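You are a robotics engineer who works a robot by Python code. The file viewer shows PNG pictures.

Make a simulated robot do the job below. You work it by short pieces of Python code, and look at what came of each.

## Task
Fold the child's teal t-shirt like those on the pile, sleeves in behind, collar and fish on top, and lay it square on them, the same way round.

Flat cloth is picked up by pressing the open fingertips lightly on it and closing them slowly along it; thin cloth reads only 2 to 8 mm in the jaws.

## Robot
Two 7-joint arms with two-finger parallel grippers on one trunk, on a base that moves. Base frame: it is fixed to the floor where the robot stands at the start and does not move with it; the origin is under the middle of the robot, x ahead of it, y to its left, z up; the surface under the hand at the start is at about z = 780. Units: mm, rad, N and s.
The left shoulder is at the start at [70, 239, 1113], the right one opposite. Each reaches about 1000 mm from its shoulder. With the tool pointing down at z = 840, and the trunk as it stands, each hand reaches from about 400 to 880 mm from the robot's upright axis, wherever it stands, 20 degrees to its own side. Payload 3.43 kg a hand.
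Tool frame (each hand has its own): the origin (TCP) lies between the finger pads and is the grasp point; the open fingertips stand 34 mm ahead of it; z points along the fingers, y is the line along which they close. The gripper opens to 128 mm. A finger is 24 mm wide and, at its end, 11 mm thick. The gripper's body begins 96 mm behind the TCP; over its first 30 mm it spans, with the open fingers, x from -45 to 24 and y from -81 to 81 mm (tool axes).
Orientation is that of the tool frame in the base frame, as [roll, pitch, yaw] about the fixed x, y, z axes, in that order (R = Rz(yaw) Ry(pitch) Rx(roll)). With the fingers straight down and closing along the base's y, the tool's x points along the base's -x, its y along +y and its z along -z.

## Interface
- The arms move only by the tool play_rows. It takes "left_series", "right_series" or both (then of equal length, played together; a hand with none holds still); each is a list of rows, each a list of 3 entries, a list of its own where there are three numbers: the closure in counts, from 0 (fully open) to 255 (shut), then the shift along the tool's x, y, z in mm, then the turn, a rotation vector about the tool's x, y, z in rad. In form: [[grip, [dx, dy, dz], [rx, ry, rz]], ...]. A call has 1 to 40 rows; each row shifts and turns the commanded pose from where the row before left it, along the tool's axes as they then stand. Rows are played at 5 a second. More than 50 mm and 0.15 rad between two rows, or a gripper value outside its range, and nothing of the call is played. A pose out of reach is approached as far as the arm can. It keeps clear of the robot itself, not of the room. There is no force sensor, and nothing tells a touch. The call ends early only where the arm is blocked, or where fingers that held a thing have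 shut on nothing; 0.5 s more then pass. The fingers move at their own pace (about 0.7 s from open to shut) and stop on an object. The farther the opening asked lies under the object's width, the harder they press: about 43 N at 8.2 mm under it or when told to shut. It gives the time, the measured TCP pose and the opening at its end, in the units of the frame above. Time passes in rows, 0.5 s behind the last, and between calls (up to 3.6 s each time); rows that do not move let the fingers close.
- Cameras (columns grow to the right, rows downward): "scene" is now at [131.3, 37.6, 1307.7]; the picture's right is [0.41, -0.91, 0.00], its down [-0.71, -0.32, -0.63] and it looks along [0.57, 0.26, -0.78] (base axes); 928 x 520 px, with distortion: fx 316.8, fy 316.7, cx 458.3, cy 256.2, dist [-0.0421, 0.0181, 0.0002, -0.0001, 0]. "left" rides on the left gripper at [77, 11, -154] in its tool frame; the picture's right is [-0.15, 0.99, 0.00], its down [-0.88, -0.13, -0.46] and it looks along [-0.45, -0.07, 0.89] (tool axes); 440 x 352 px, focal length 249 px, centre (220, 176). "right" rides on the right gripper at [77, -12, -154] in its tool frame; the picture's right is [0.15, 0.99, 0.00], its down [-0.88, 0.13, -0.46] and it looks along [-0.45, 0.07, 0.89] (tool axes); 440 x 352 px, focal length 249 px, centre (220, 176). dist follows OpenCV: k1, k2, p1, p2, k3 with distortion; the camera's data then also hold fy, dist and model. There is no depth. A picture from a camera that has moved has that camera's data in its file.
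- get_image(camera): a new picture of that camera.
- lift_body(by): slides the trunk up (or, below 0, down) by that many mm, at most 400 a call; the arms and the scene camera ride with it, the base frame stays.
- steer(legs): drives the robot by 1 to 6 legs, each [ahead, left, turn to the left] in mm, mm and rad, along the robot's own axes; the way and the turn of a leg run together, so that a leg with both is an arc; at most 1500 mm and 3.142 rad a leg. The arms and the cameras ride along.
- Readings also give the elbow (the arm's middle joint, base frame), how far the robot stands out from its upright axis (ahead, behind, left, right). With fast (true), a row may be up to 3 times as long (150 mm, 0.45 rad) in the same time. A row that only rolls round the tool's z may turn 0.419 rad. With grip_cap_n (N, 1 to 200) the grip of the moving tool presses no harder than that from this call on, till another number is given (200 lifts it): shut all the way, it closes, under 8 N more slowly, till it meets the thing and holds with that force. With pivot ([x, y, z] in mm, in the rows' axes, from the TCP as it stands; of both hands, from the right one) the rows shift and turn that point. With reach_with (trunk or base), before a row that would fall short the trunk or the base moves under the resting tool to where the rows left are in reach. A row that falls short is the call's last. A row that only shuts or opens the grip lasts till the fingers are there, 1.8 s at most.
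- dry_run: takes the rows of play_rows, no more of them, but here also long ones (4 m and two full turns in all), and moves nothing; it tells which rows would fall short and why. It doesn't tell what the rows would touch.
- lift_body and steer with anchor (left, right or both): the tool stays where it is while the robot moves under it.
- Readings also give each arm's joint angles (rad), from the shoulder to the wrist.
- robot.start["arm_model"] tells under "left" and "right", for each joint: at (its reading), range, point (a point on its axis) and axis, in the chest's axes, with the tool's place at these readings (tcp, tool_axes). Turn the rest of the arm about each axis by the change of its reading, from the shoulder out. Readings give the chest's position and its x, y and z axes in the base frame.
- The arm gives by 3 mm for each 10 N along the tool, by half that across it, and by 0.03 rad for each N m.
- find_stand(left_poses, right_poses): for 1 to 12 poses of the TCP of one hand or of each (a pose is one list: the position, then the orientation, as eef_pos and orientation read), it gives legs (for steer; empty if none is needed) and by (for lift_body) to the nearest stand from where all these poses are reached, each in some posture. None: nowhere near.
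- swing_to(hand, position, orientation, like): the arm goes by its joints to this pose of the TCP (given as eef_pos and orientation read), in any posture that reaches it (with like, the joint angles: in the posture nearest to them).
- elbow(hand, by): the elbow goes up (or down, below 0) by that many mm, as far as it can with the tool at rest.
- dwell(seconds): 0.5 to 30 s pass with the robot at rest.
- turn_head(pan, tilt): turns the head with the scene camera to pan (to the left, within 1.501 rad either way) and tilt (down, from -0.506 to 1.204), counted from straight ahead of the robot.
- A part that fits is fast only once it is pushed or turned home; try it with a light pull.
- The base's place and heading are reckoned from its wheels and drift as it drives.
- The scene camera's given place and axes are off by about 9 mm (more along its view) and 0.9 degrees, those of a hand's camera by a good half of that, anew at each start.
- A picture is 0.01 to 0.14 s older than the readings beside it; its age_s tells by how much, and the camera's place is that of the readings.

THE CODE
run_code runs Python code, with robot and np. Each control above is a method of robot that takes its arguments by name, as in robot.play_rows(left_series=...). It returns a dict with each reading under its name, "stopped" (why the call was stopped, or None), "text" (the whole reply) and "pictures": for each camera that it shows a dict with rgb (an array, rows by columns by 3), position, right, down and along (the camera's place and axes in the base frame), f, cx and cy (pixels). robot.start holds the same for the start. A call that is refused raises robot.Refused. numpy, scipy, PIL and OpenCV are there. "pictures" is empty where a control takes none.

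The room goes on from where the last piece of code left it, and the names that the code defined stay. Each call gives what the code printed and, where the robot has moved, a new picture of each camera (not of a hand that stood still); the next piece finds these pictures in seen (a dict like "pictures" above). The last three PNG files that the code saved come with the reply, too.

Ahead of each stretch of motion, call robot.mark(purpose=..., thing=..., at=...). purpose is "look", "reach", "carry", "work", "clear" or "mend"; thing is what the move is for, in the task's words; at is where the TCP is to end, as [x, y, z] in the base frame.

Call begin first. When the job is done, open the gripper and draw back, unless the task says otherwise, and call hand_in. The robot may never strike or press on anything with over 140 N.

Request:
begin()

```text
The code runs in /workdir/runs/start0.
t: 0.0
left_eef_pos: [462.8, 528.6, 1098.0]
left_orientation: [3.142, 0.0, -3.142]
left_gripper_width: 128.0
left_joint angles: [-0.164, 2.04, 0.344, 1.799, 2.053, -1.607, 0.36]
left_elbow: [134.0, 617.0, 1309.0]
right_eef_pos: [579.0, 62.5, 1084.1]
right_orientation: [-3.14, 0.0, -3.141]
right_gripper_width: 128.0
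right_joint angles: [1.939, 0.117, -1.532, 1.431, -1.22, 1.696, -1.798]
right_elbow: [470.0, -257.0, 1269.0]
trunk travel left (down, up): [-593.0, 347.0]
robot x, y, heading: [-1.0, -0.7, -0.001]
stands out: [630.0, 300.0, 700.0, 320.0]
chest position: [4.0, 2.3, 1112.9]
chest axes: [[1.0, 0.0, -0.0036], [0.0, 1.0, -0.0021], [0.0036, 0.0021, 1.0]]
head pan, tilt: [0.428, 0.888]
at 0 s; pictures: scene, right, left
```

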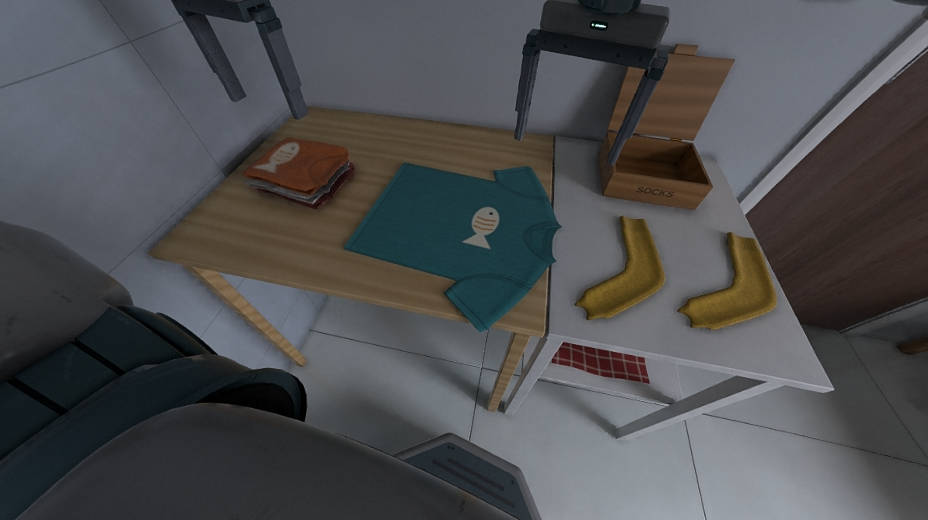

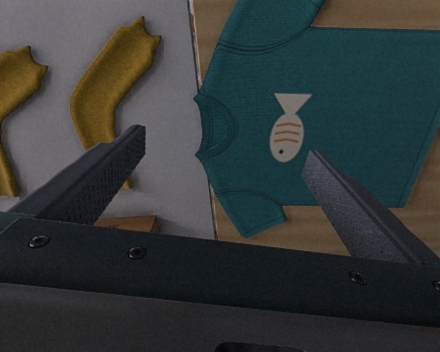

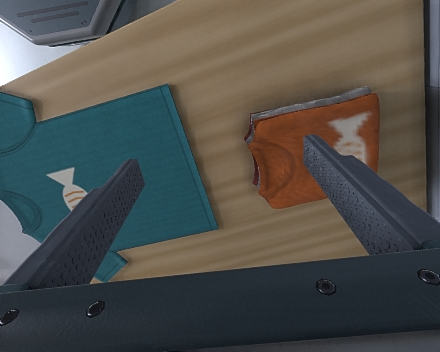

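```python
import cv2, json
from PIL import Image
from scipy.spatial.transform import Rotation as Rot
S=robot.start
print(S.keys())
for k,v in S['pictures'].items():
    print(k,{a:(b if a!='rgb' else b.shape) for a,b in v.items()})
print(S['arm_model'])
def up(img,box,s,name,gain=1.0):
    x0,y0,x1,y1=box
    c=img[y0:y1,x0:x1].astype(float)*gain
    c=cv2.resize(np.clip(c,0,255).astype(np.uint8),None,fx=s,fy=s,interpolation=cv2.INTER_CUBIC)
    Image.fromarray(c).save(name)
P0=S['pictures']
up(P0['scene']['rgb'],(220,110,400,240),6,'a.png',1.6)
up(P0['scene']['rgb'],(320,140,600,350),4,'b.png',1.6)
up(P0['left']['rgb'],(220,60,410,240),5,'c.png',1.5)
```

```text
dict_keys(['stopped', 'text', 't', 'left_eef_pos', 'left_orientation', 'left_gripper_width', 'left_joint angles', 'left_elbow', 'right_eef_pos', 'right_orientation', 'right_gripper_width', 'right_joint angles', 'right_elbow', 'trunk travel left (down, up)', 'robot x, y, heading', 'stands out', 'chest position', 'chest axes', 'head pan, tilt', 'pictures', 'arm_model'])
scene {'position': array([ 131.3,   37.6, 1307.7]), 'right': array([ 4.145e-01, -9.101e-01,  4.000e-04]), 'down': array([-0.7082, -0.3228, -0.6279]), 'along': array([ 0.5715,  0.2599, -0.7783]), 'f': 316.8, 'cx': 458.3, 'cy': 256.2, 'fy': 316.7, 'dist': array([-0.0421,  0.0181,  0.0002, -0.0001,  0.    ]), 'model': 'radial', 'age_s': 0.02, 'rgb': (520, 928, 3)}
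right {'position': array([ 500.3,   50.4, 1238.1]), 'right': array([-0.1453,  0.9893, -0.0015]), 'down': array([0.8815, 0.1302, 0.4539]), 'along': array([ 0.4494,  0.0646, -0.891 ]), 'f': 249.0, 'cx': 220.0, 'cy': 176.0, 'age_s': 0.046, 'rgb': (352, 440, 3)}
left {'position': array([ 385.6,  540.6, 1251.4]), 'right': array([ 1.475e-01,  9.891e-01, -1.000e-04]), 'down': array([ 0.881 , -0.1314,  0.4544]), 'along': array([ 0.4494, -0.0671, -0.8908]), 'f': 249.0, 'cx': 220.0, 'cy': 176.0, 'age_s': 0.022, 'rgb': (352, 440, 3)}
{'left': {'at': [-0.16441, 2.03994, 0.34453, 1.79943, 2.05321, -1.60727, 0.35901], 'range': [[-1.15192, 2.96706], [-0.40143, 2.56563], [-2.56563, 2.56563], [0.03491, 2.51327], [-2.86234, 2.86234], [-2.00713, 2.00713], [-3.00197, 3.00197]], 'point': [[66.0, 161.0, 0.9], [66.0, 237.1, 1.1], [75.3, 351.6, 58.7], [129.0, 613.8, 197.9], [239.3, 603.2, 217.6], [453.4, 522.9, 226.9], [453.7, 523.1, 171.9]], 'axis': [[0.0, -1.0, -0.0021], [0.9871, 0.0003, -0.1602], [-0.0724, -0.891, -0.4482], [0.1989, 0.4274, -0.8819], [-0.9355, 0.351, -0.0409], [-0.351, -0.9363, -0.0069], [-0.0065, -0.0049, 1.0]], 'slides': [False, False, False, False, False, False, False], 'tcp': [454.9, 524.0, -9.1], 'tool_axes': [[-1.0, -0.0002, -0.0065], [-0.0003, 1.0, 0.0049], [0.0065, 0.0049, -1.0]]}, 'right': {'at': [1.93906, 0.11711, -1.53292, 1.43204, -1.21999, 1.69576, -1.79734], 'range': [[-1.15192, 2.96706], [-0.40143, 2.56563], [-2.56563, 2.56563], [0.03491, 2.51327], [-2.86234, 2.86234], [-2.00713, 2.00713], [-3.00197, 3.00197]], 'point': [[66.0, -165.6, 0.3], [66.0, -241.8, 0.1], [185.0, -256.9, 46.4], [465.5, -259.7, 157.2], [518.9, -163.9, 182.4], [569.8, 57.3, 211.9], [570.1, 57.5, 156.9]], 'axis': [[0.0, -1.0, -0.0021], [0.3633, 0.0019, -0.9317], [0.9253, -0.1176, 0.3606],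 [-0.3672, -0.0396, 0.9293], [0.2221, 0.9665, 0.129], [-0.9744, 0.2246, -0.0056], [0.0064, 0.003, -1.0]], 'slides': [False, False, False, False, False, False, False], 'tcp': [571.3, 58.0, -24.1], 'tool_axes': [[-1.0, 0.0, -0.0064], [0.0, 1.0, 0.003], [0.0064, 0.003, -1.0]]}}
at 0 s; pictures: a.png, b.png, c.png
```

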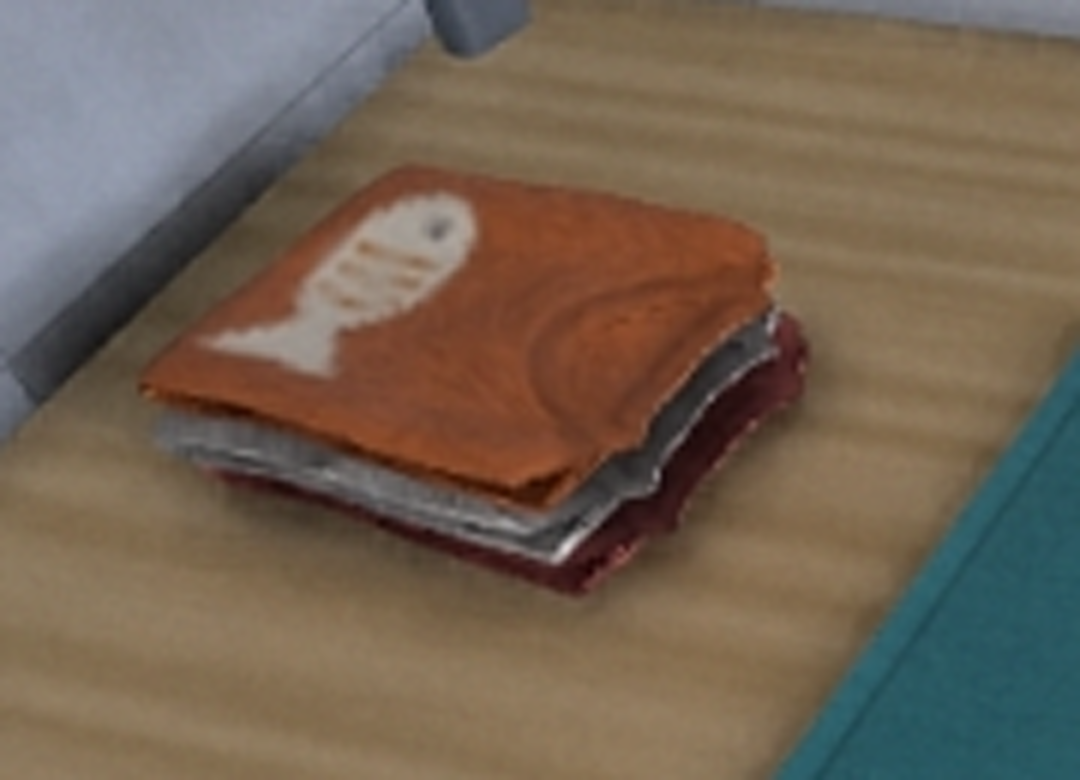

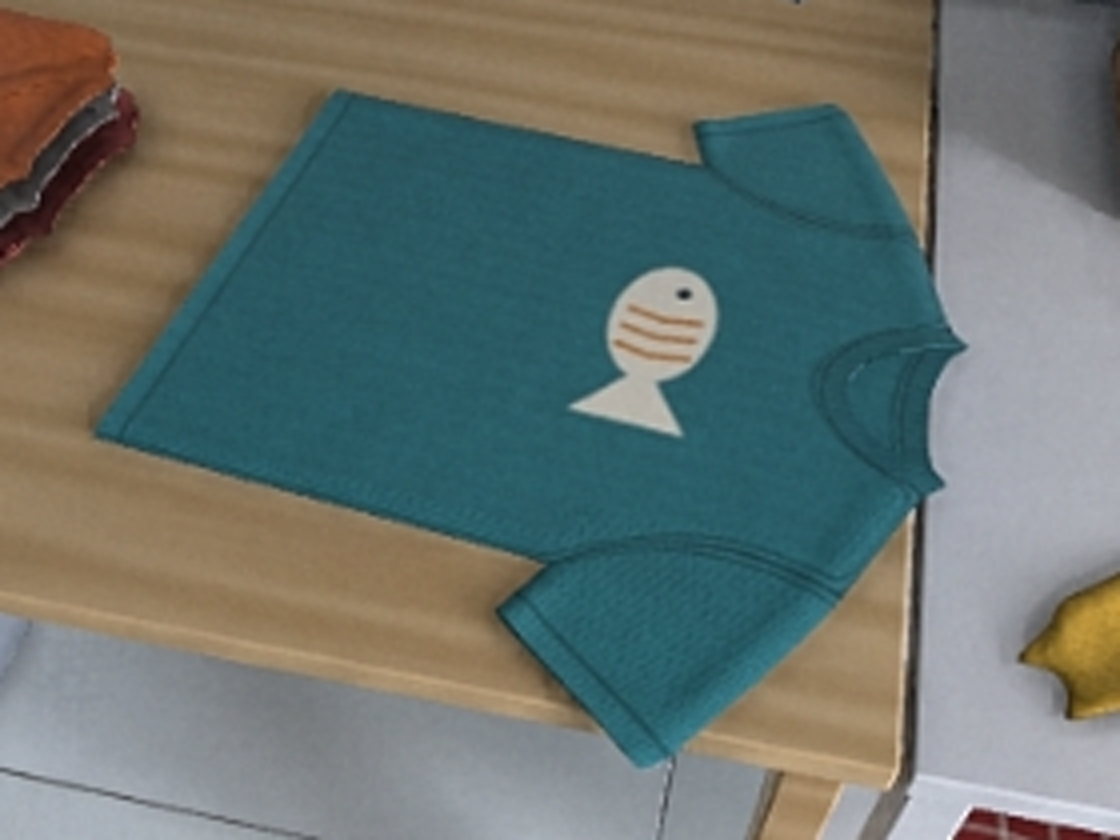

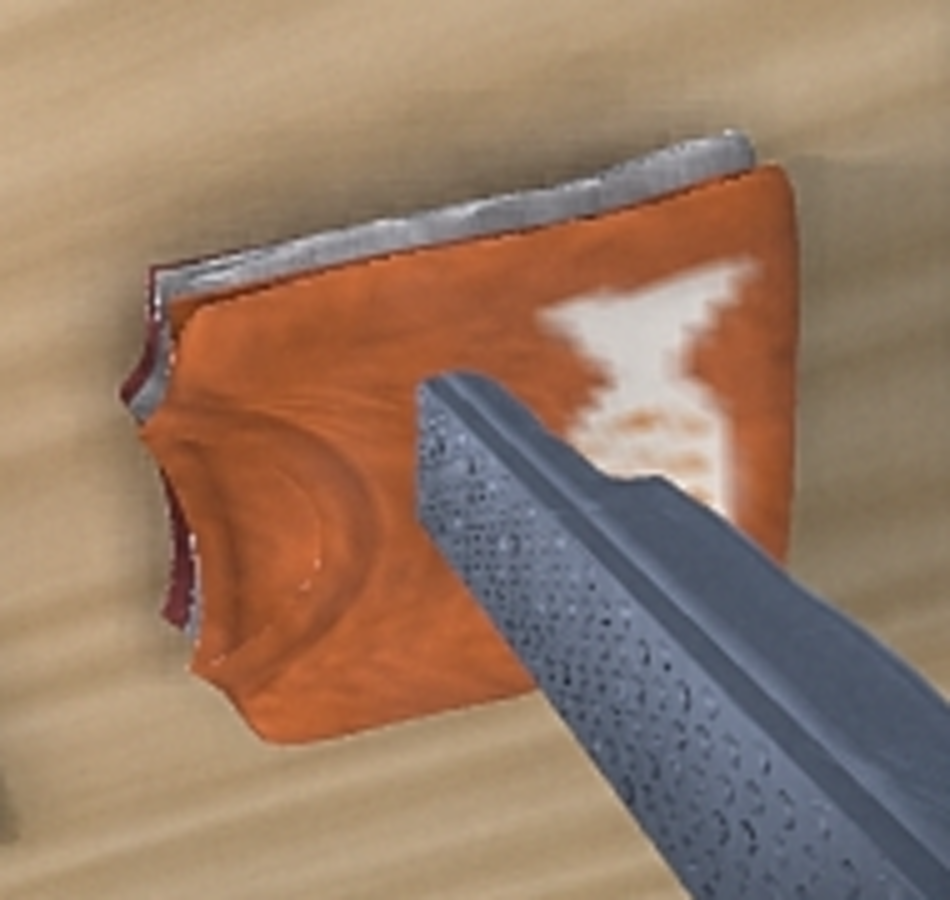

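```python
def proj(c,P):
    P=np.asarray(P,float); d=P-c['position']
    X=d@c['right'];Y=d@c['down'];Z=d@c['along']
    x=X/Z;y=Y/Z
    if 'dist' in c:
        k1,k2,p1,p2,k3=c['dist'];r2=x*x+y*y
        f=1+k1*r2+k2*r2*r2+k3*r2**3
        x,y=x*f+2*p1*x*y+p2*(r2+2*x*x),y*f+p1*(r2+2*y*y)+2*p2*x*y
    return np.stack([c['cx']+c['f']*x,c['cy']+c.get('fy',c['f'])*y],-1)
def ray(c,u,v):
    if 'dist' in c:
        K=np.array([[c['f'],0,c['cx']],[0,c['fy'],c['cy']],[0,0,1]])
        x,y=cv2.undistortPoints(np.array([[[u,v]]],float),K,np.array(c['dist']))[0,0]
    else:
        x=(u-c['cx'])/c['f'];y=(v-c['cy'])/c['f']
    d=x*c['right']+y*c['down']+c['along'];return d/np.linalg.norm(d)
def hit(c,u,v,z=780):
    d=ray(c,u,v);return c['position']+d*(z-c['position'][2])/d[2]
def tri(obs):
    A=np.zeros((3,3));b=np.zeros(3)
    for c,u,v in obs:
        d=ray(c,u,v);M=np.eye(3)-np.outer(d,d);A+=M;b+=M@c['position']
    p=np.linalg.solve(A,b)
    return p,[np.round(proj(c,p)-[u,v],1) for c,u,v in obs]
def ortho(c,name,z=780,xr=(300,950),yr=(-150,850),s=1.3,gain=1.5,grid=50,pts=None):
    # picture: up=+x, left=+y
    W=int((yr[1]-yr[0])*s);H=int((xr[1]-xr[0])*s)
    jj,ii=np.meshgrid(np.arange(W),np.arange(H))
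    P=np.stack([xr[1]-ii/s,yr[1]-jj/s,np.full(ii.shape,z,float)],-1)
    uv=proj(c,P).astype(np.float32)
    o=cv2.remap(c['rgb'],uv[...,0],uv[...,1],cv2.INTER_CUBIC)
    o[((P-c['position'])@c['along'])<=0]=0
    o=np.clip(o*float(gain),0,255).astype(np.uint8).copy()
    if grid:
        ov=o.copy()
        for x in range(int(np.ceil(xr[0]/grid)*grid),xr[1]+1,grid):
            i=int((xr[1]-x)*s);cv2.line(ov,(0,i),(W,i),(255,255,255),1);cv2.putText(o,str(x),(2,i-2),0,0.4,(255,255,0),1);cv2.putText(ov,str(x),(2,i-2),0,0.4,(255,255,0),1)
        for y in range(int(np.ceil(yr[0]/grid)*grid),yr[1]+1,grid):
            j=int((yr[1]-y)*s);cv2.line(ov,(j,0),(j,H),(255,255,255),1);cv2.putText(o,str(y),(j+2,12),0,0.4,(255,255,0),1);cv2.putText(ov,str(y),(j+2,12),0,0.4,(255,255,0),1)
        o=cv2.addWeighted(o,0.75,ov,0.25,0)
    if pts is not None:
        for p in pts: cv2.circle(o,(int((yr[1]-p[1])*s),int((xr[1]-p[0])*s)),3,(255,0,255),-1)
    if name: Image.fromarray(o).save(name)
    return o
ortho(P0['scene'],'a.png');ortho(P0['left'],'b.png');ortho(P0['right'],'c.png',gain=2)
```

```text
at 0 s; pictures: a.png, b.png, c.png
```

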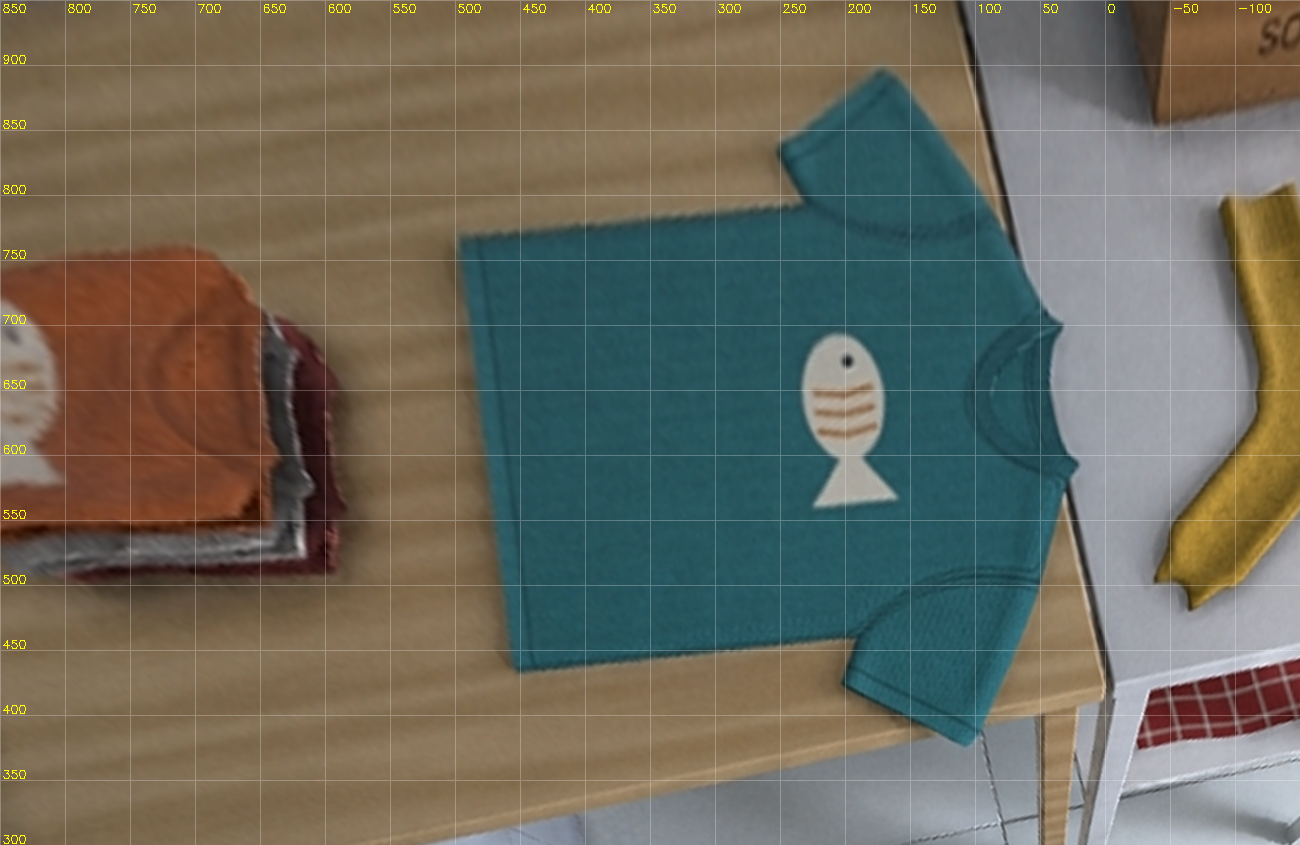

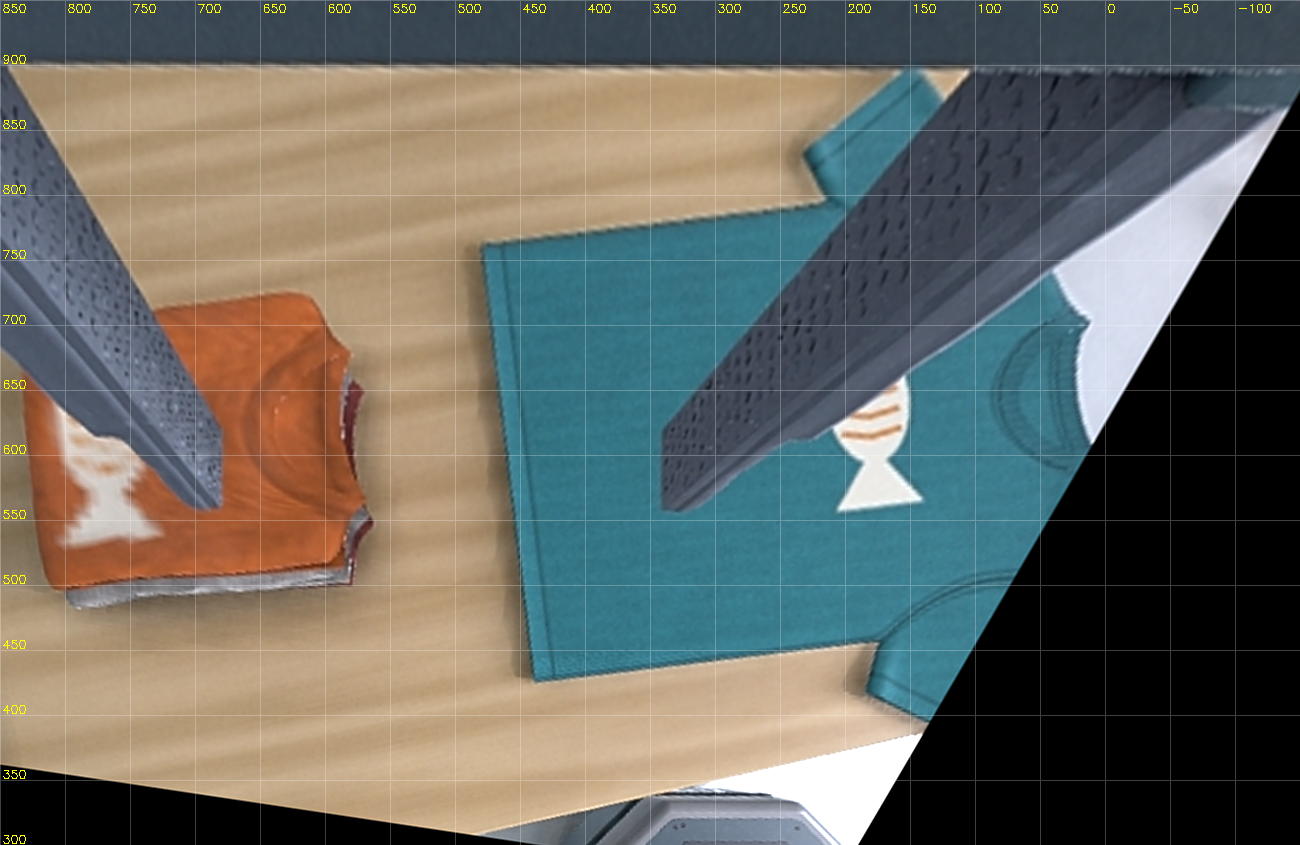

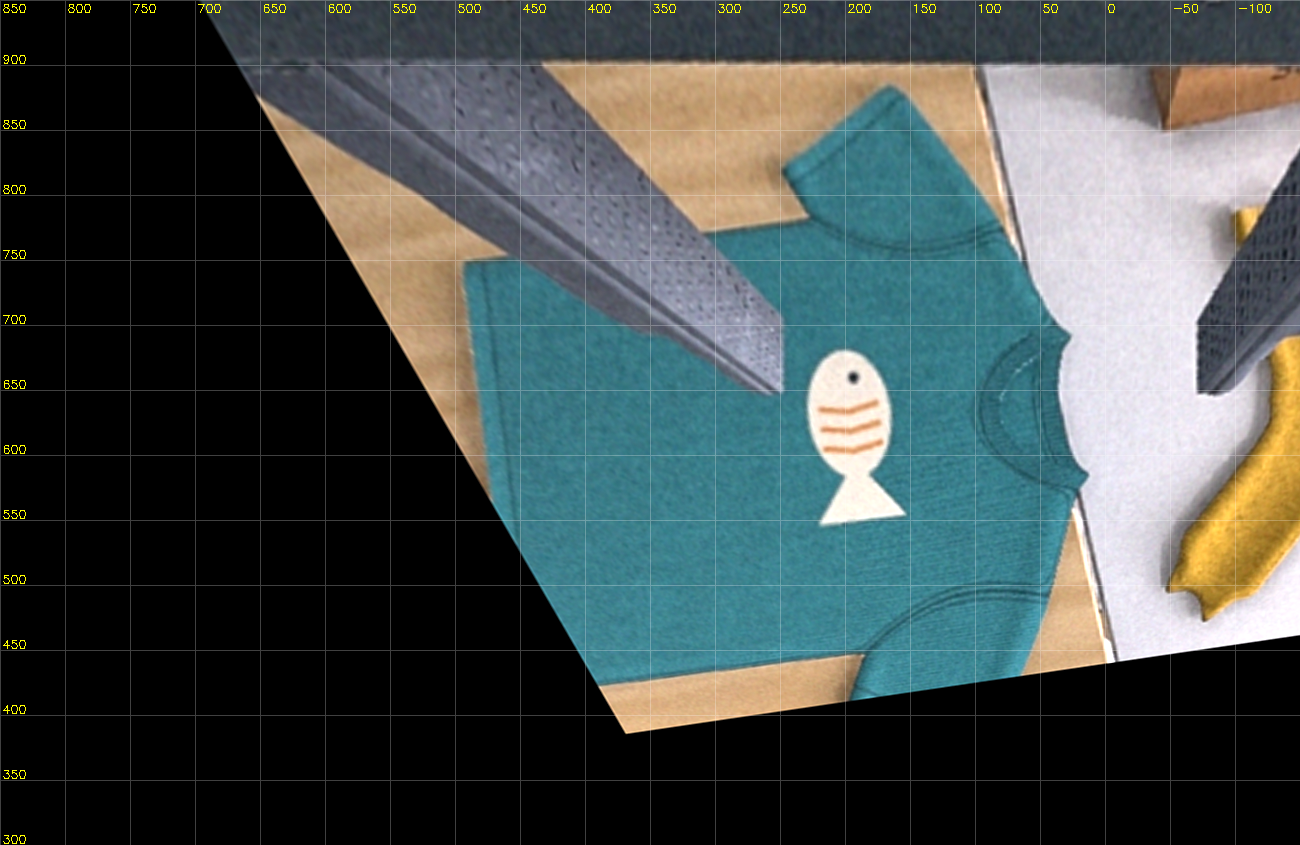

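```python
def o2uv(c,j,i,z=780,xr=(300,950),yr=(-150,850),s=1.3):
    return tuple(proj(c,[xr[1]-i/s,yr[1]-j/s,z]))
sc,lc,rc=P0['scene'],P0['left'],P0['right']
F={'tailL':[(sc,814,507),(lc,837,512),(rc,819,525)],
'tailR':[(sc,898,498),(lc,923,500),(rc,907,514)],
'eye':[(sc,847,361),(rc,853,377)],
'hemfar':[(sc,459,237),(lc,481,244),(rc,463,262)],
'hemnear':[(sc,513,671),(lc,535,682)],
'colfar':[(sc,1063,325),(lc,1091,322),(rc,1072,335)],
'colnear':[(sc,1078,465),(rc,1089,475)],
'slfar_lo':[(sc,778,147),(lc,803,152),(rc,783,169)],
'slfar_hi':[(sc,884,67),(rc,891,85)],
'pitfar':[(sc,803,204),(lc,826,202),(rc,810,218)],
'pitnear':[(sc,857,637),(lc,879,642),(rc,865,654)],
'slnear_lo':[(sc,843,684),(lc,867,693)],
'pile_colnear':[(sc,279,460),(lc,366,507)],
'pile_colfar':[(sc,262,310),(lc,349,353)],
'maroon_colnear':[(sc,346,508),(lc,373,521)],
'maroon_corner':[(sc,335,572),(lc,352,585)],
}
for k,v in F.items():
    p,e=tri([(c,*o2uv(c,j,i)) for c,j,i in v]);print(k,p.round(1),e)
for k,v in {'pile_tailR':[(sc,220+333/6-.4,110+376/6-.4),(lc,220+540/5-.4,60+316/5-.4)],'pile_tailL':[(sc,220+200/6-.4,110+343/6-.4),(lc,220+757/5-.4,60+260/5-.4)],'pile_corner':[(sc,220+140/6-.4,110+388/6-.4),(lc,220+788/5-.4,60+167/5-.4)]}.items():
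    p,e=tri(v);print(k,p.round(1),e)
ortho(sc,'a.png',z=835,xr=(400,800),yr=(500,900),s=2.5);ortho(lc,'b.png',z=835,xr=(400,800),yr=(500,900),s=2.5)
ortho(sc,'c.png',xr=(100,1200),yr=(-600,1200),s=0.8,grid=100)
```

```text
tailL [547.5 216.8 795.2] [array([0.7, 0.3]), array([-0.7, -1.4]), array([0.8, 1.9])]
tailR [555.9 152.8 794.4] [array([1.5, 0.2]), array([-0.7, -1.8]), array([1.7, 2.1])]
eye [654.6 191.  796.6] [array([0.9, 0.5]), array([1.2, 0.3])]
hemfar [744.5 481.2 797.2] [array([-0.2,  0.6]), array([-0.7, -1.3]), array([0.5, 2.3])]
hemnear [424.1 442.1 796.8] [array([-0.,  0.]), array([-0. ,  0.1])]
colfar [688.2  29.2 794.1] [array([ 1.8, -0.6]), array([ 0. , -1.7]), array([1.5, 1.1])]
colnear [582.   17.2 792.5] [array([1.9, 0.4]), array([2.2, 0.2])]
slfar_lo [813.3 243.5 796.5] [array([0.3, 0.5]), array([-0.4, -1.2]), array([0.7, 1.9])]
slfar_hi [868.4 162.2 800.1] [array([0.9, 0.4]), array([1.1, 0.3])]
pitfar [778.  225.2 793. ] [array([ 1., -0.]), array([-0.1, -1.7]), array([1.1, 1.6])]
pitnear [451.2 183.9 793.8] [array([1.3, 0.6]), array([-1.1, -1.5]), array([1.6, 2.4])]
slnear_lo [415.3 196.1 796.7] [array([ 0.3, -0.2]), array([ 0.1, -0.4])]
pile_colnear [538.4 564.  843.1] [array([-0.6,  0.5]), array([-0.3,  1. ])]
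pile_colfar [640.9 575.7 842.7] [array([-0.3,  0.4]), array([-0.2,  0.6])]
maroon_colnear [542.  562.  801.1] [array([-0.,  0.]), array([-0.,  0.])]
maroon_corner [497.9 577.4 794.5] [array([-0.6,  0.4]), array([-0.3,  0.8])]
pile_tailR [518.5 697.4 851.2] [array([-0.5,  0.3]), array([-0.4,  0.8])]
pile_tailL [510.8 763.6 852.6] [array([-1.1,  0.4]), array([-0.9,  1.5])]
pile_corner [484.5 773.5 845.6] [array([-1.1,  0.3]), array([-0.9,  1.4])]
at 0 s; pictures: a.png, b.png, c.png
```

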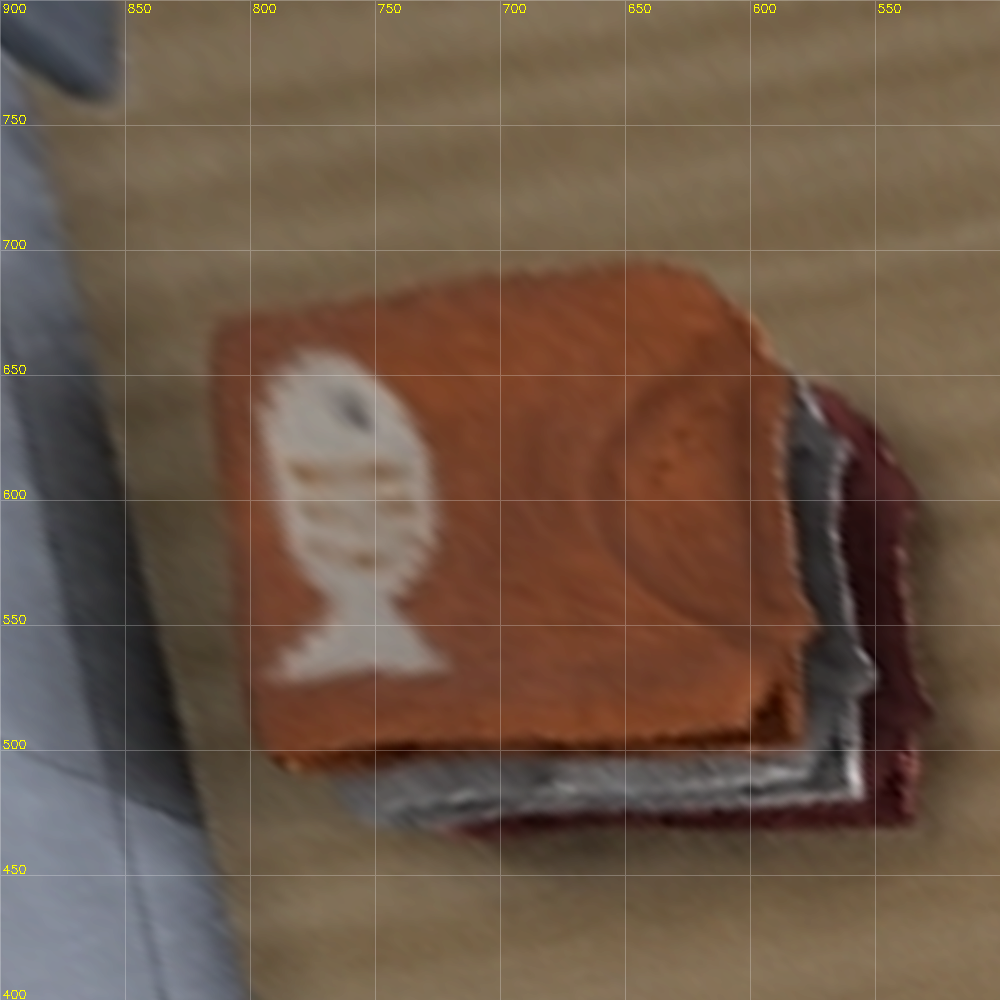

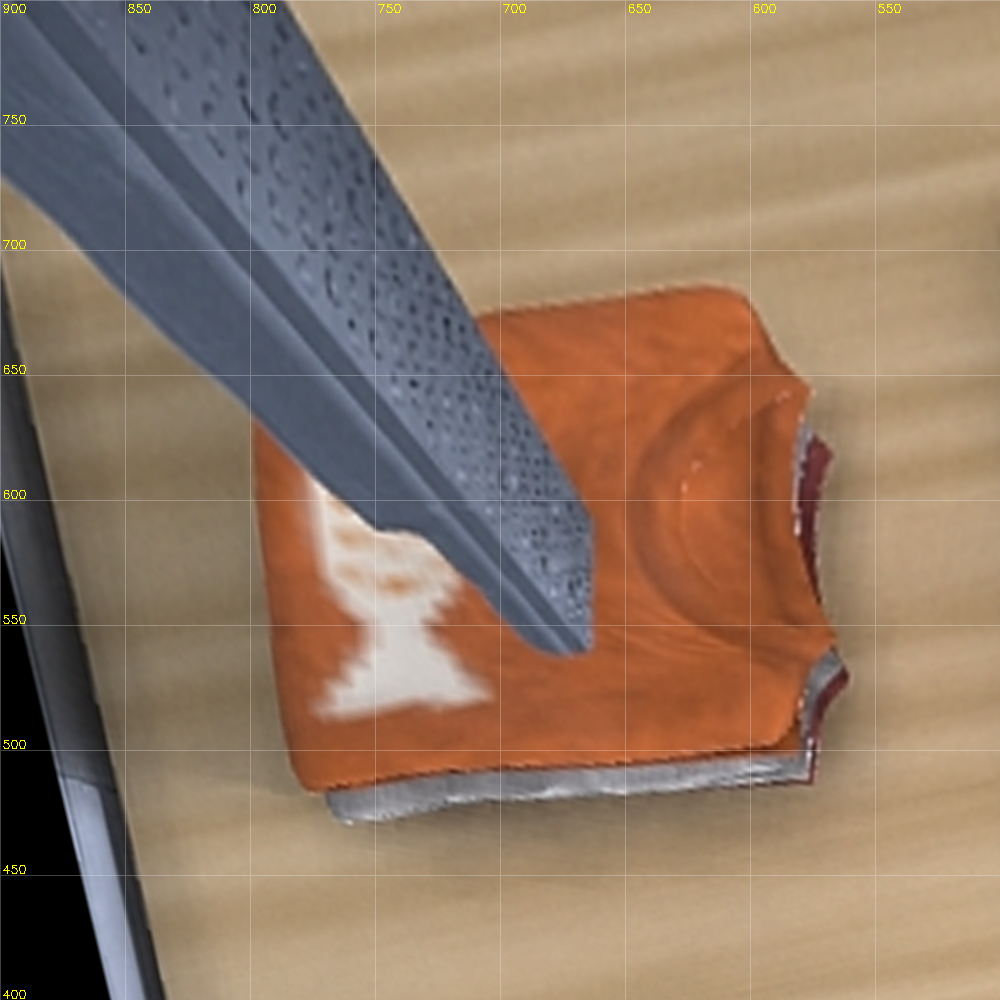

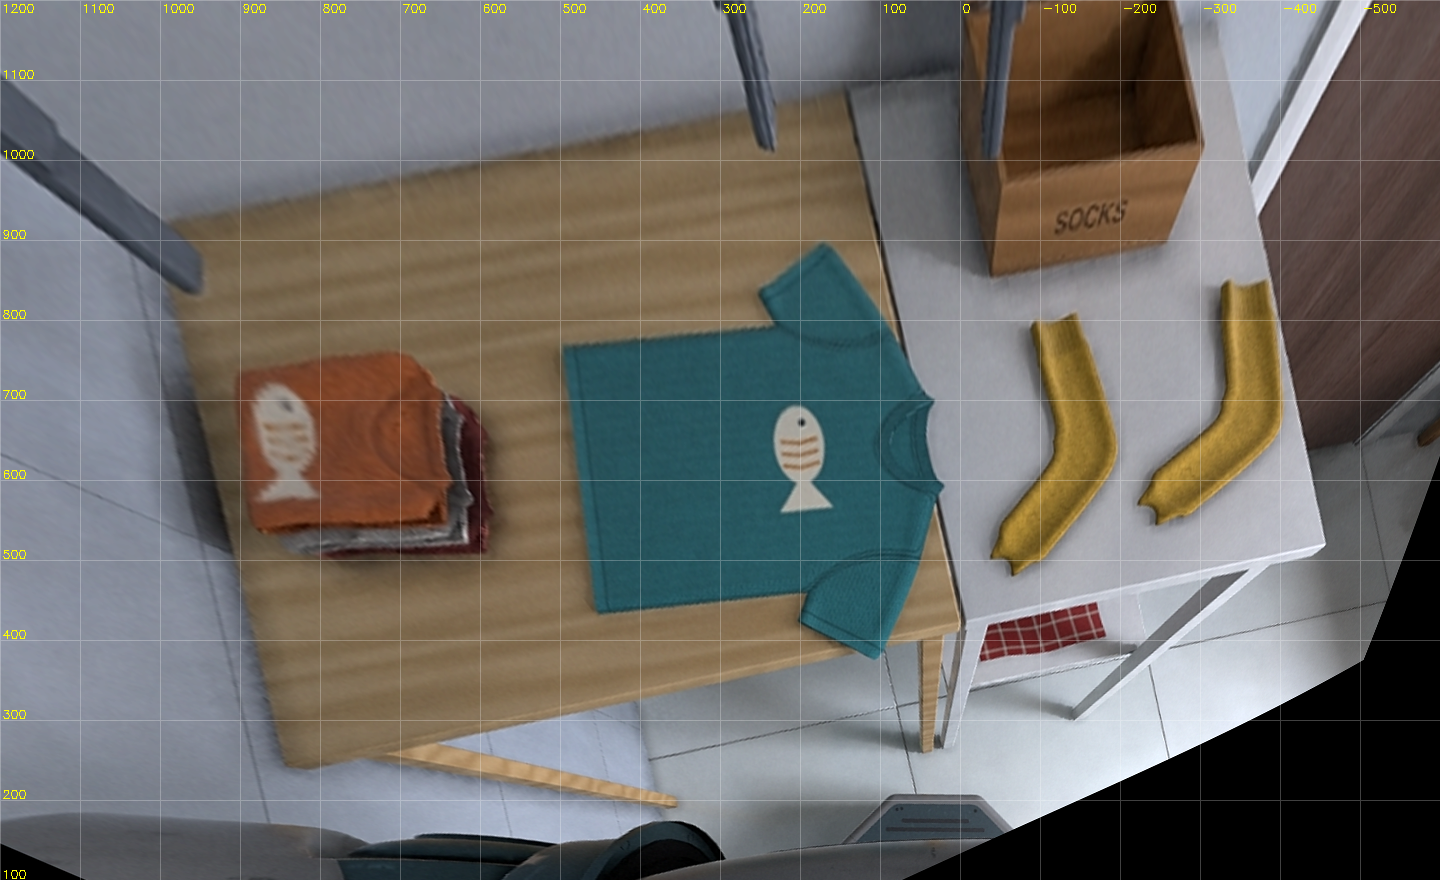

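```python
up(lc['rgb'],(0,0,220,176),5,'a.png',1.5)
up(sc['rgb'],(130,220,660,520),2.4,'b.png',1.8)
up(rc['rgb'],(110,0,340,250),4.5,'c.png',2.2)
```

```text
at 0 s; pictures: a.png, b.png, c.png
```

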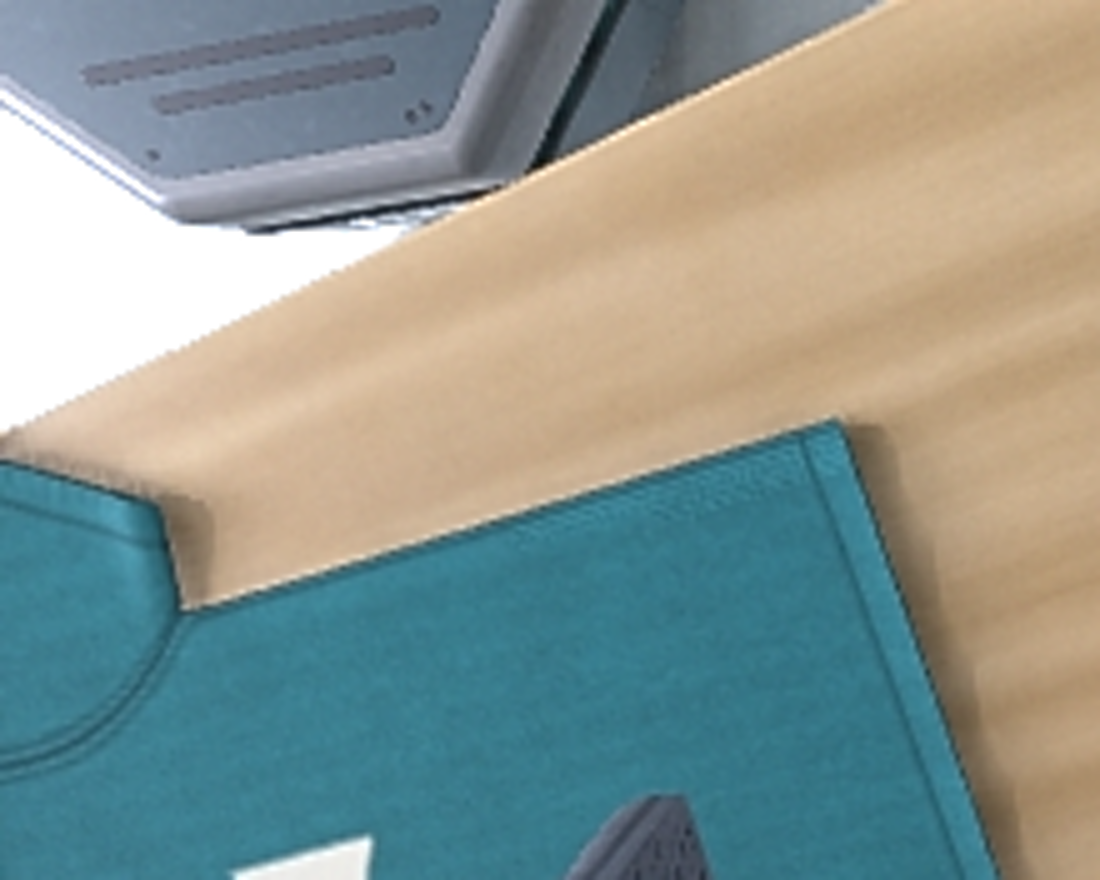

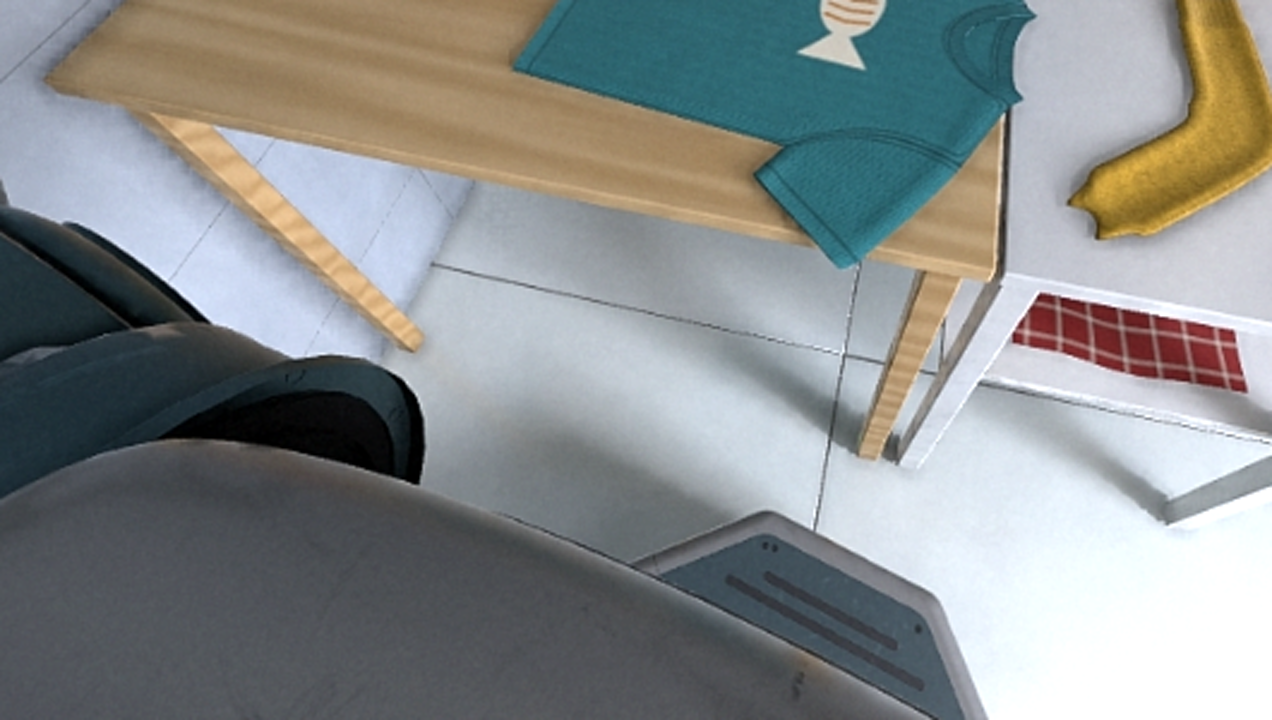

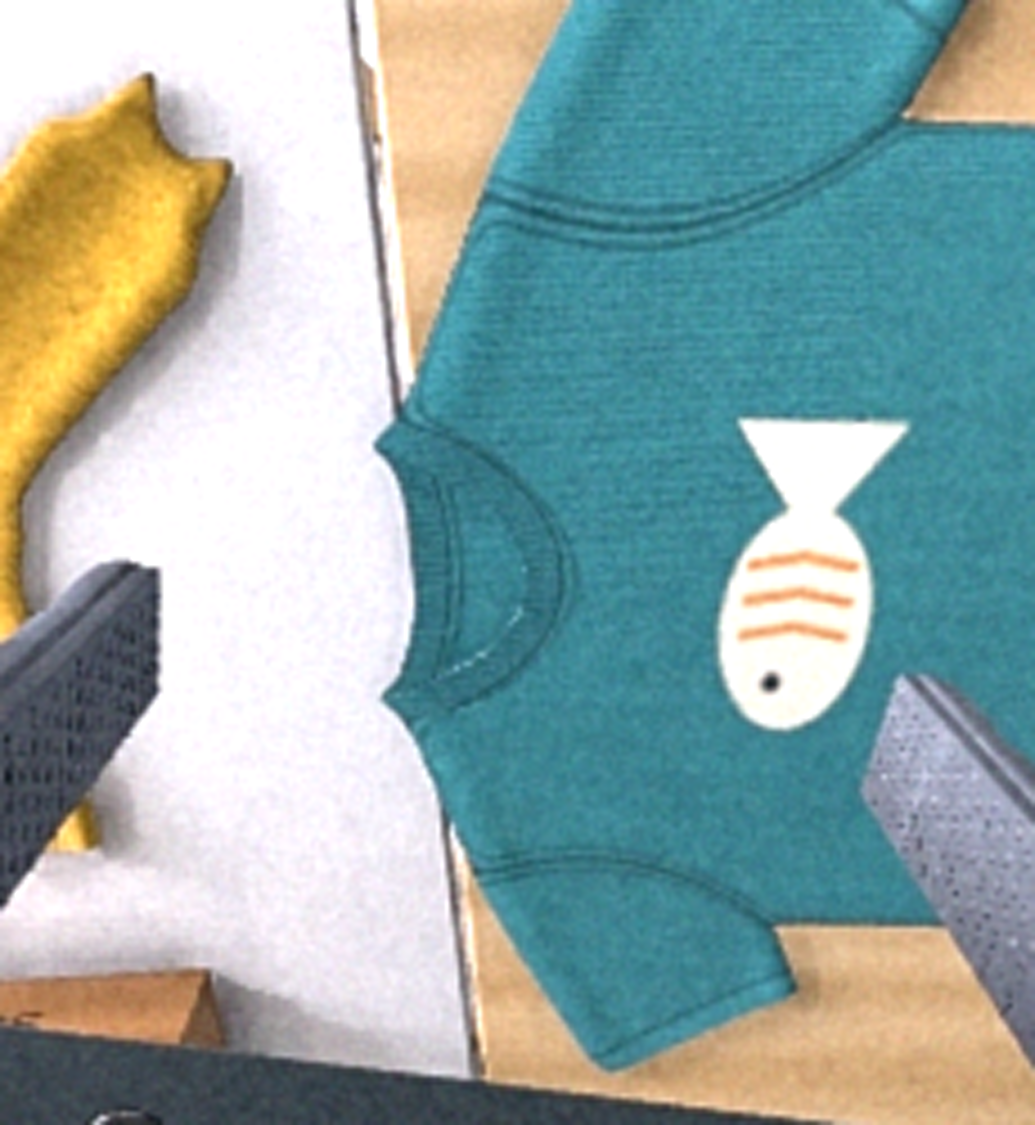

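```python
def sb(j,i): return (130+j/2.4-.3,220+i/2.4-.3)
for n,(j,i) in {'wallfloor1':(432,266),'wallfloor2':(384,358),'wallfloor3':(470,190),'legL':(412,351),'legR':(870,460),'legW':(910,468)}.items():
    print(n,hit(sc,*sb(j,i),0).round())
print('base cornerL',tri([(sc,*sb(768,513)),(lc,462/5,178/5)]))
print('base cornerR',tri([(sc,*sb(938,598)),(lc,178/5,220/5)]))
for z in (780,790):
  print([hit(sc,*sb(j,i),z).round() for j,i in [(47,80),(995,272),(500,170)]], [hit(lc,j/5,i/5,z).round() for j,i in [(0,432),(880,2)]])
print([hit(sc,u,v,785).round() for u,v in [(308,106),(555,135)]])
# arm model
AM=S['arm_model']
def rotm(ax,a):
    ax=np.asarray(ax,float);ax=ax/np.linalg.norm(ax);K=np.array([[0,-ax[2],ax[1]],[ax[2],0,-ax[0]],[-ax[1],ax[0],0]])
    return np.eye(3)+np.sin(a)*K+(1-np.cos(a))*K@K
def fk(h,q):
    m=AM[h];R=np.eye(3);t=np.zeros(3);pts=[];axs=[]
    for i in range(7):
        p=np.array(m['point'][i]);a=np.array(m['axis'][i])
        pts.append(R@p+t);axs.append(R@a)
        Ri=rotm(a,q[i]-m['at'][i]);t=R@(p-Ri@p)+t;R=R@Ri
    return R@np.array(m['tcp'])+t,R@np.array(m['tool_axes']).T,np.array(pts),np.array(axs)
for h in('left','right'):
    p,R,pts,axs=fk(h,AM[h]['at']);print(h,np.linalg.norm(pts[3]-pts[1]),np.linalg.norm(pts[5]-pts[3]),np.linalg.norm(p-pts[5]))
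    p,R,pts,axs=fk(h,[0,0,0,0.035,0,0,0]);print(p.round(),R.round(2),pts.round(),np.linalg.norm(pts[5]-pts[1]))
```

```text
wallfloor1 [423. 904.   0.]
wallfloor2 [251. 863.   0.]
wallfloor3 [586. 947.   0.]
legL [282. 827.   0.]
legR [451.  40.   0.]
legW [466. -22.   0.]
base cornerL (array([278.35627314, 126.53333711, 295.61168425]), [array([ 1.5, -1.3]), array([ 0.2, -1.7])])
base cornerR (array([276.70626228, -83.31853346, 283.74731645]), [array([ 0.1, -0.1]), array([ 0. , -0.1])])
[array([244., 839., 780.]), array([421.,  -0., 780.]), array([341., 394., 780.])] [array([387., 141., 780.]), array([309., 483., 780.])]
[array([242., 824., 790.]), array([416.,   0., 790.]), array([337., 387., 790.])] [array([387., 149., 790.]), array([310., 484., 790.])]
[array([914., 976., 785.]), array([1081.,  139.,  785.])]
left 429.65349992755785 338.1407547161389 236.0073303946299
[   90.   239. -1001.] [[-1.    0.    0.04]
 [ 0.    1.    0.  ]
 [-0.04  0.   -1.  ]] [[  66.  161.    1.]
 [  66.  237.    1.]
 [  66.  237. -127.]
 [ 100.  238. -427.]
 [  72.  238. -536.]
 [  80.  239. -765.]
 [  83.  239. -820.]] 765.9978767728645
right 429.65226637363384 338.17093310927834 236.0058050133513
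[   90.  -240. -1002.] [[-1.    0.    0.04]
 [ 0.    1.    0.  ]
 [-0.04  0.   -1.  ]] [[  66. -166.    0.]
 [  66. -242.    0.]
 [  66. -242. -128.]
 [ 100. -241. -428.]
 [  72. -241. -537.]
 [  81. -240. -766.]
 [  83. -240. -821.]] 766.0153543399773
at 0 s; pictures: none, as the robot has not moved
```

```python
TH=np.arctan2(0.115,0.993)
Aax=np.array([np.cos(TH),np.sin(TH),0]);Lax=np.array([-np.sin(TH),np.cos(TH),0]);Zax=np.array([0,0,1.])
RW=np.stack([Aax,Lax,Zax],1)
def W(a,l,z): return RW@np.array([a,l,z],float)
def toW(p): return np.asarray(p,float)@RW
RD=np.diag([-1.,1,-1])
def Rz(a): return rotm([0,0,1],a)
def ori(yaw=0,ta=0,tl=0):
    # yaw (deg) about vertical from 'closing along l, camera toward robot'; ta: fingers lean toward +a; tl: fingers lean toward +l
    return RW@rotm([1,0,0],np.radians(tl))@rotm([0,1,0],-np.radians(ta))@Rz(np.radians(yaw))@RD
def eul(R): return Rot.from_matrix(R).as_euler('xyz')
def pose_of(r,h): return np.array(r[h+'_eef_pos'],float),Rot.from_euler('xyz',r[h+'_orientation']).as_matrix()
def mkrows(p,R,way):
    rows=[]
    for (p2,R2,g) in way:
        rows.append([int(round(g)),(R.T@(p2-p)).tolist(),Rot.from_matrix(R.T@R2).as_rotvec().tolist()]);p,R=p2,R2
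    return rows
for k,v in F.items():
    p,e=tri([(c,*o2uv(c,j,i)) for c,j,i in v]);print(k,toW(p).round())
pl,Rl=pose_of(S,'left');pr,Rr=pose_of(S,'right')
r=robot.dry_run(left_series=mkrows(pl,Rl,[(np.array([420,150,830.]),RD,0)]),right_series=mkrows(pr,Rr,[(np.array([720,100,830.]),RD,0)]))
print(r)
print(robot.find_stand(left_poses=[list(W(482,385,820))+list(eul(ori())),list(W(482,10,820))+list(eul(ori()))],right_poses=[list(W(785,385,820))+list(eul(ori())),list(W(785,10,820))+list(eul(ori()))]))
```

```text
tailL [569. 152. 795.]
tailR [570.  88. 794.]
eye [672. 114. 797.]
hemfar [795. 392. 797.]
hemnear [472. 390. 797.]
colfar [687. -50. 794.]
colnear [580. -50. 792.]
slfar_lo [836. 148. 796.]
slfar_hi [881.  61. 800.]
pitfar [799. 134. 793.]
pitnear [469. 131. 794.]
slnear_lo [435. 147. 797.]
pile_colnear [600. 498. 843.]
pile_colfar [703. 498. 843.]
maroon_colnear [603. 496. 801.]
maroon_corner [561. 516. 795.]
{'stopped': None, 'text': 'left hand would fall short: row 1 (row 1: joint 1, 2 at its end (1 is at the shoulder); short by 13.0 mm and 0.0 rad; another posture of the arm reaches the last pose; with reach_with the robot looks for a place from which the rows are in reach)', 'left hand would fall short': 'row 1 (row 1: joint 1, 2 at its end (1 is at the shoulder); short by 13.0 mm and 0.0 rad; another posture of the arm reaches the last pose; with reach_with the robot looks for a place from which the rows are in reach)', 'pictures': {}}
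{'stopped': None, 'text': 'legs: None\nby: None', 'legs': None, 'by': None, 'pictures': {}}
at 0 s; pictures: scene
```

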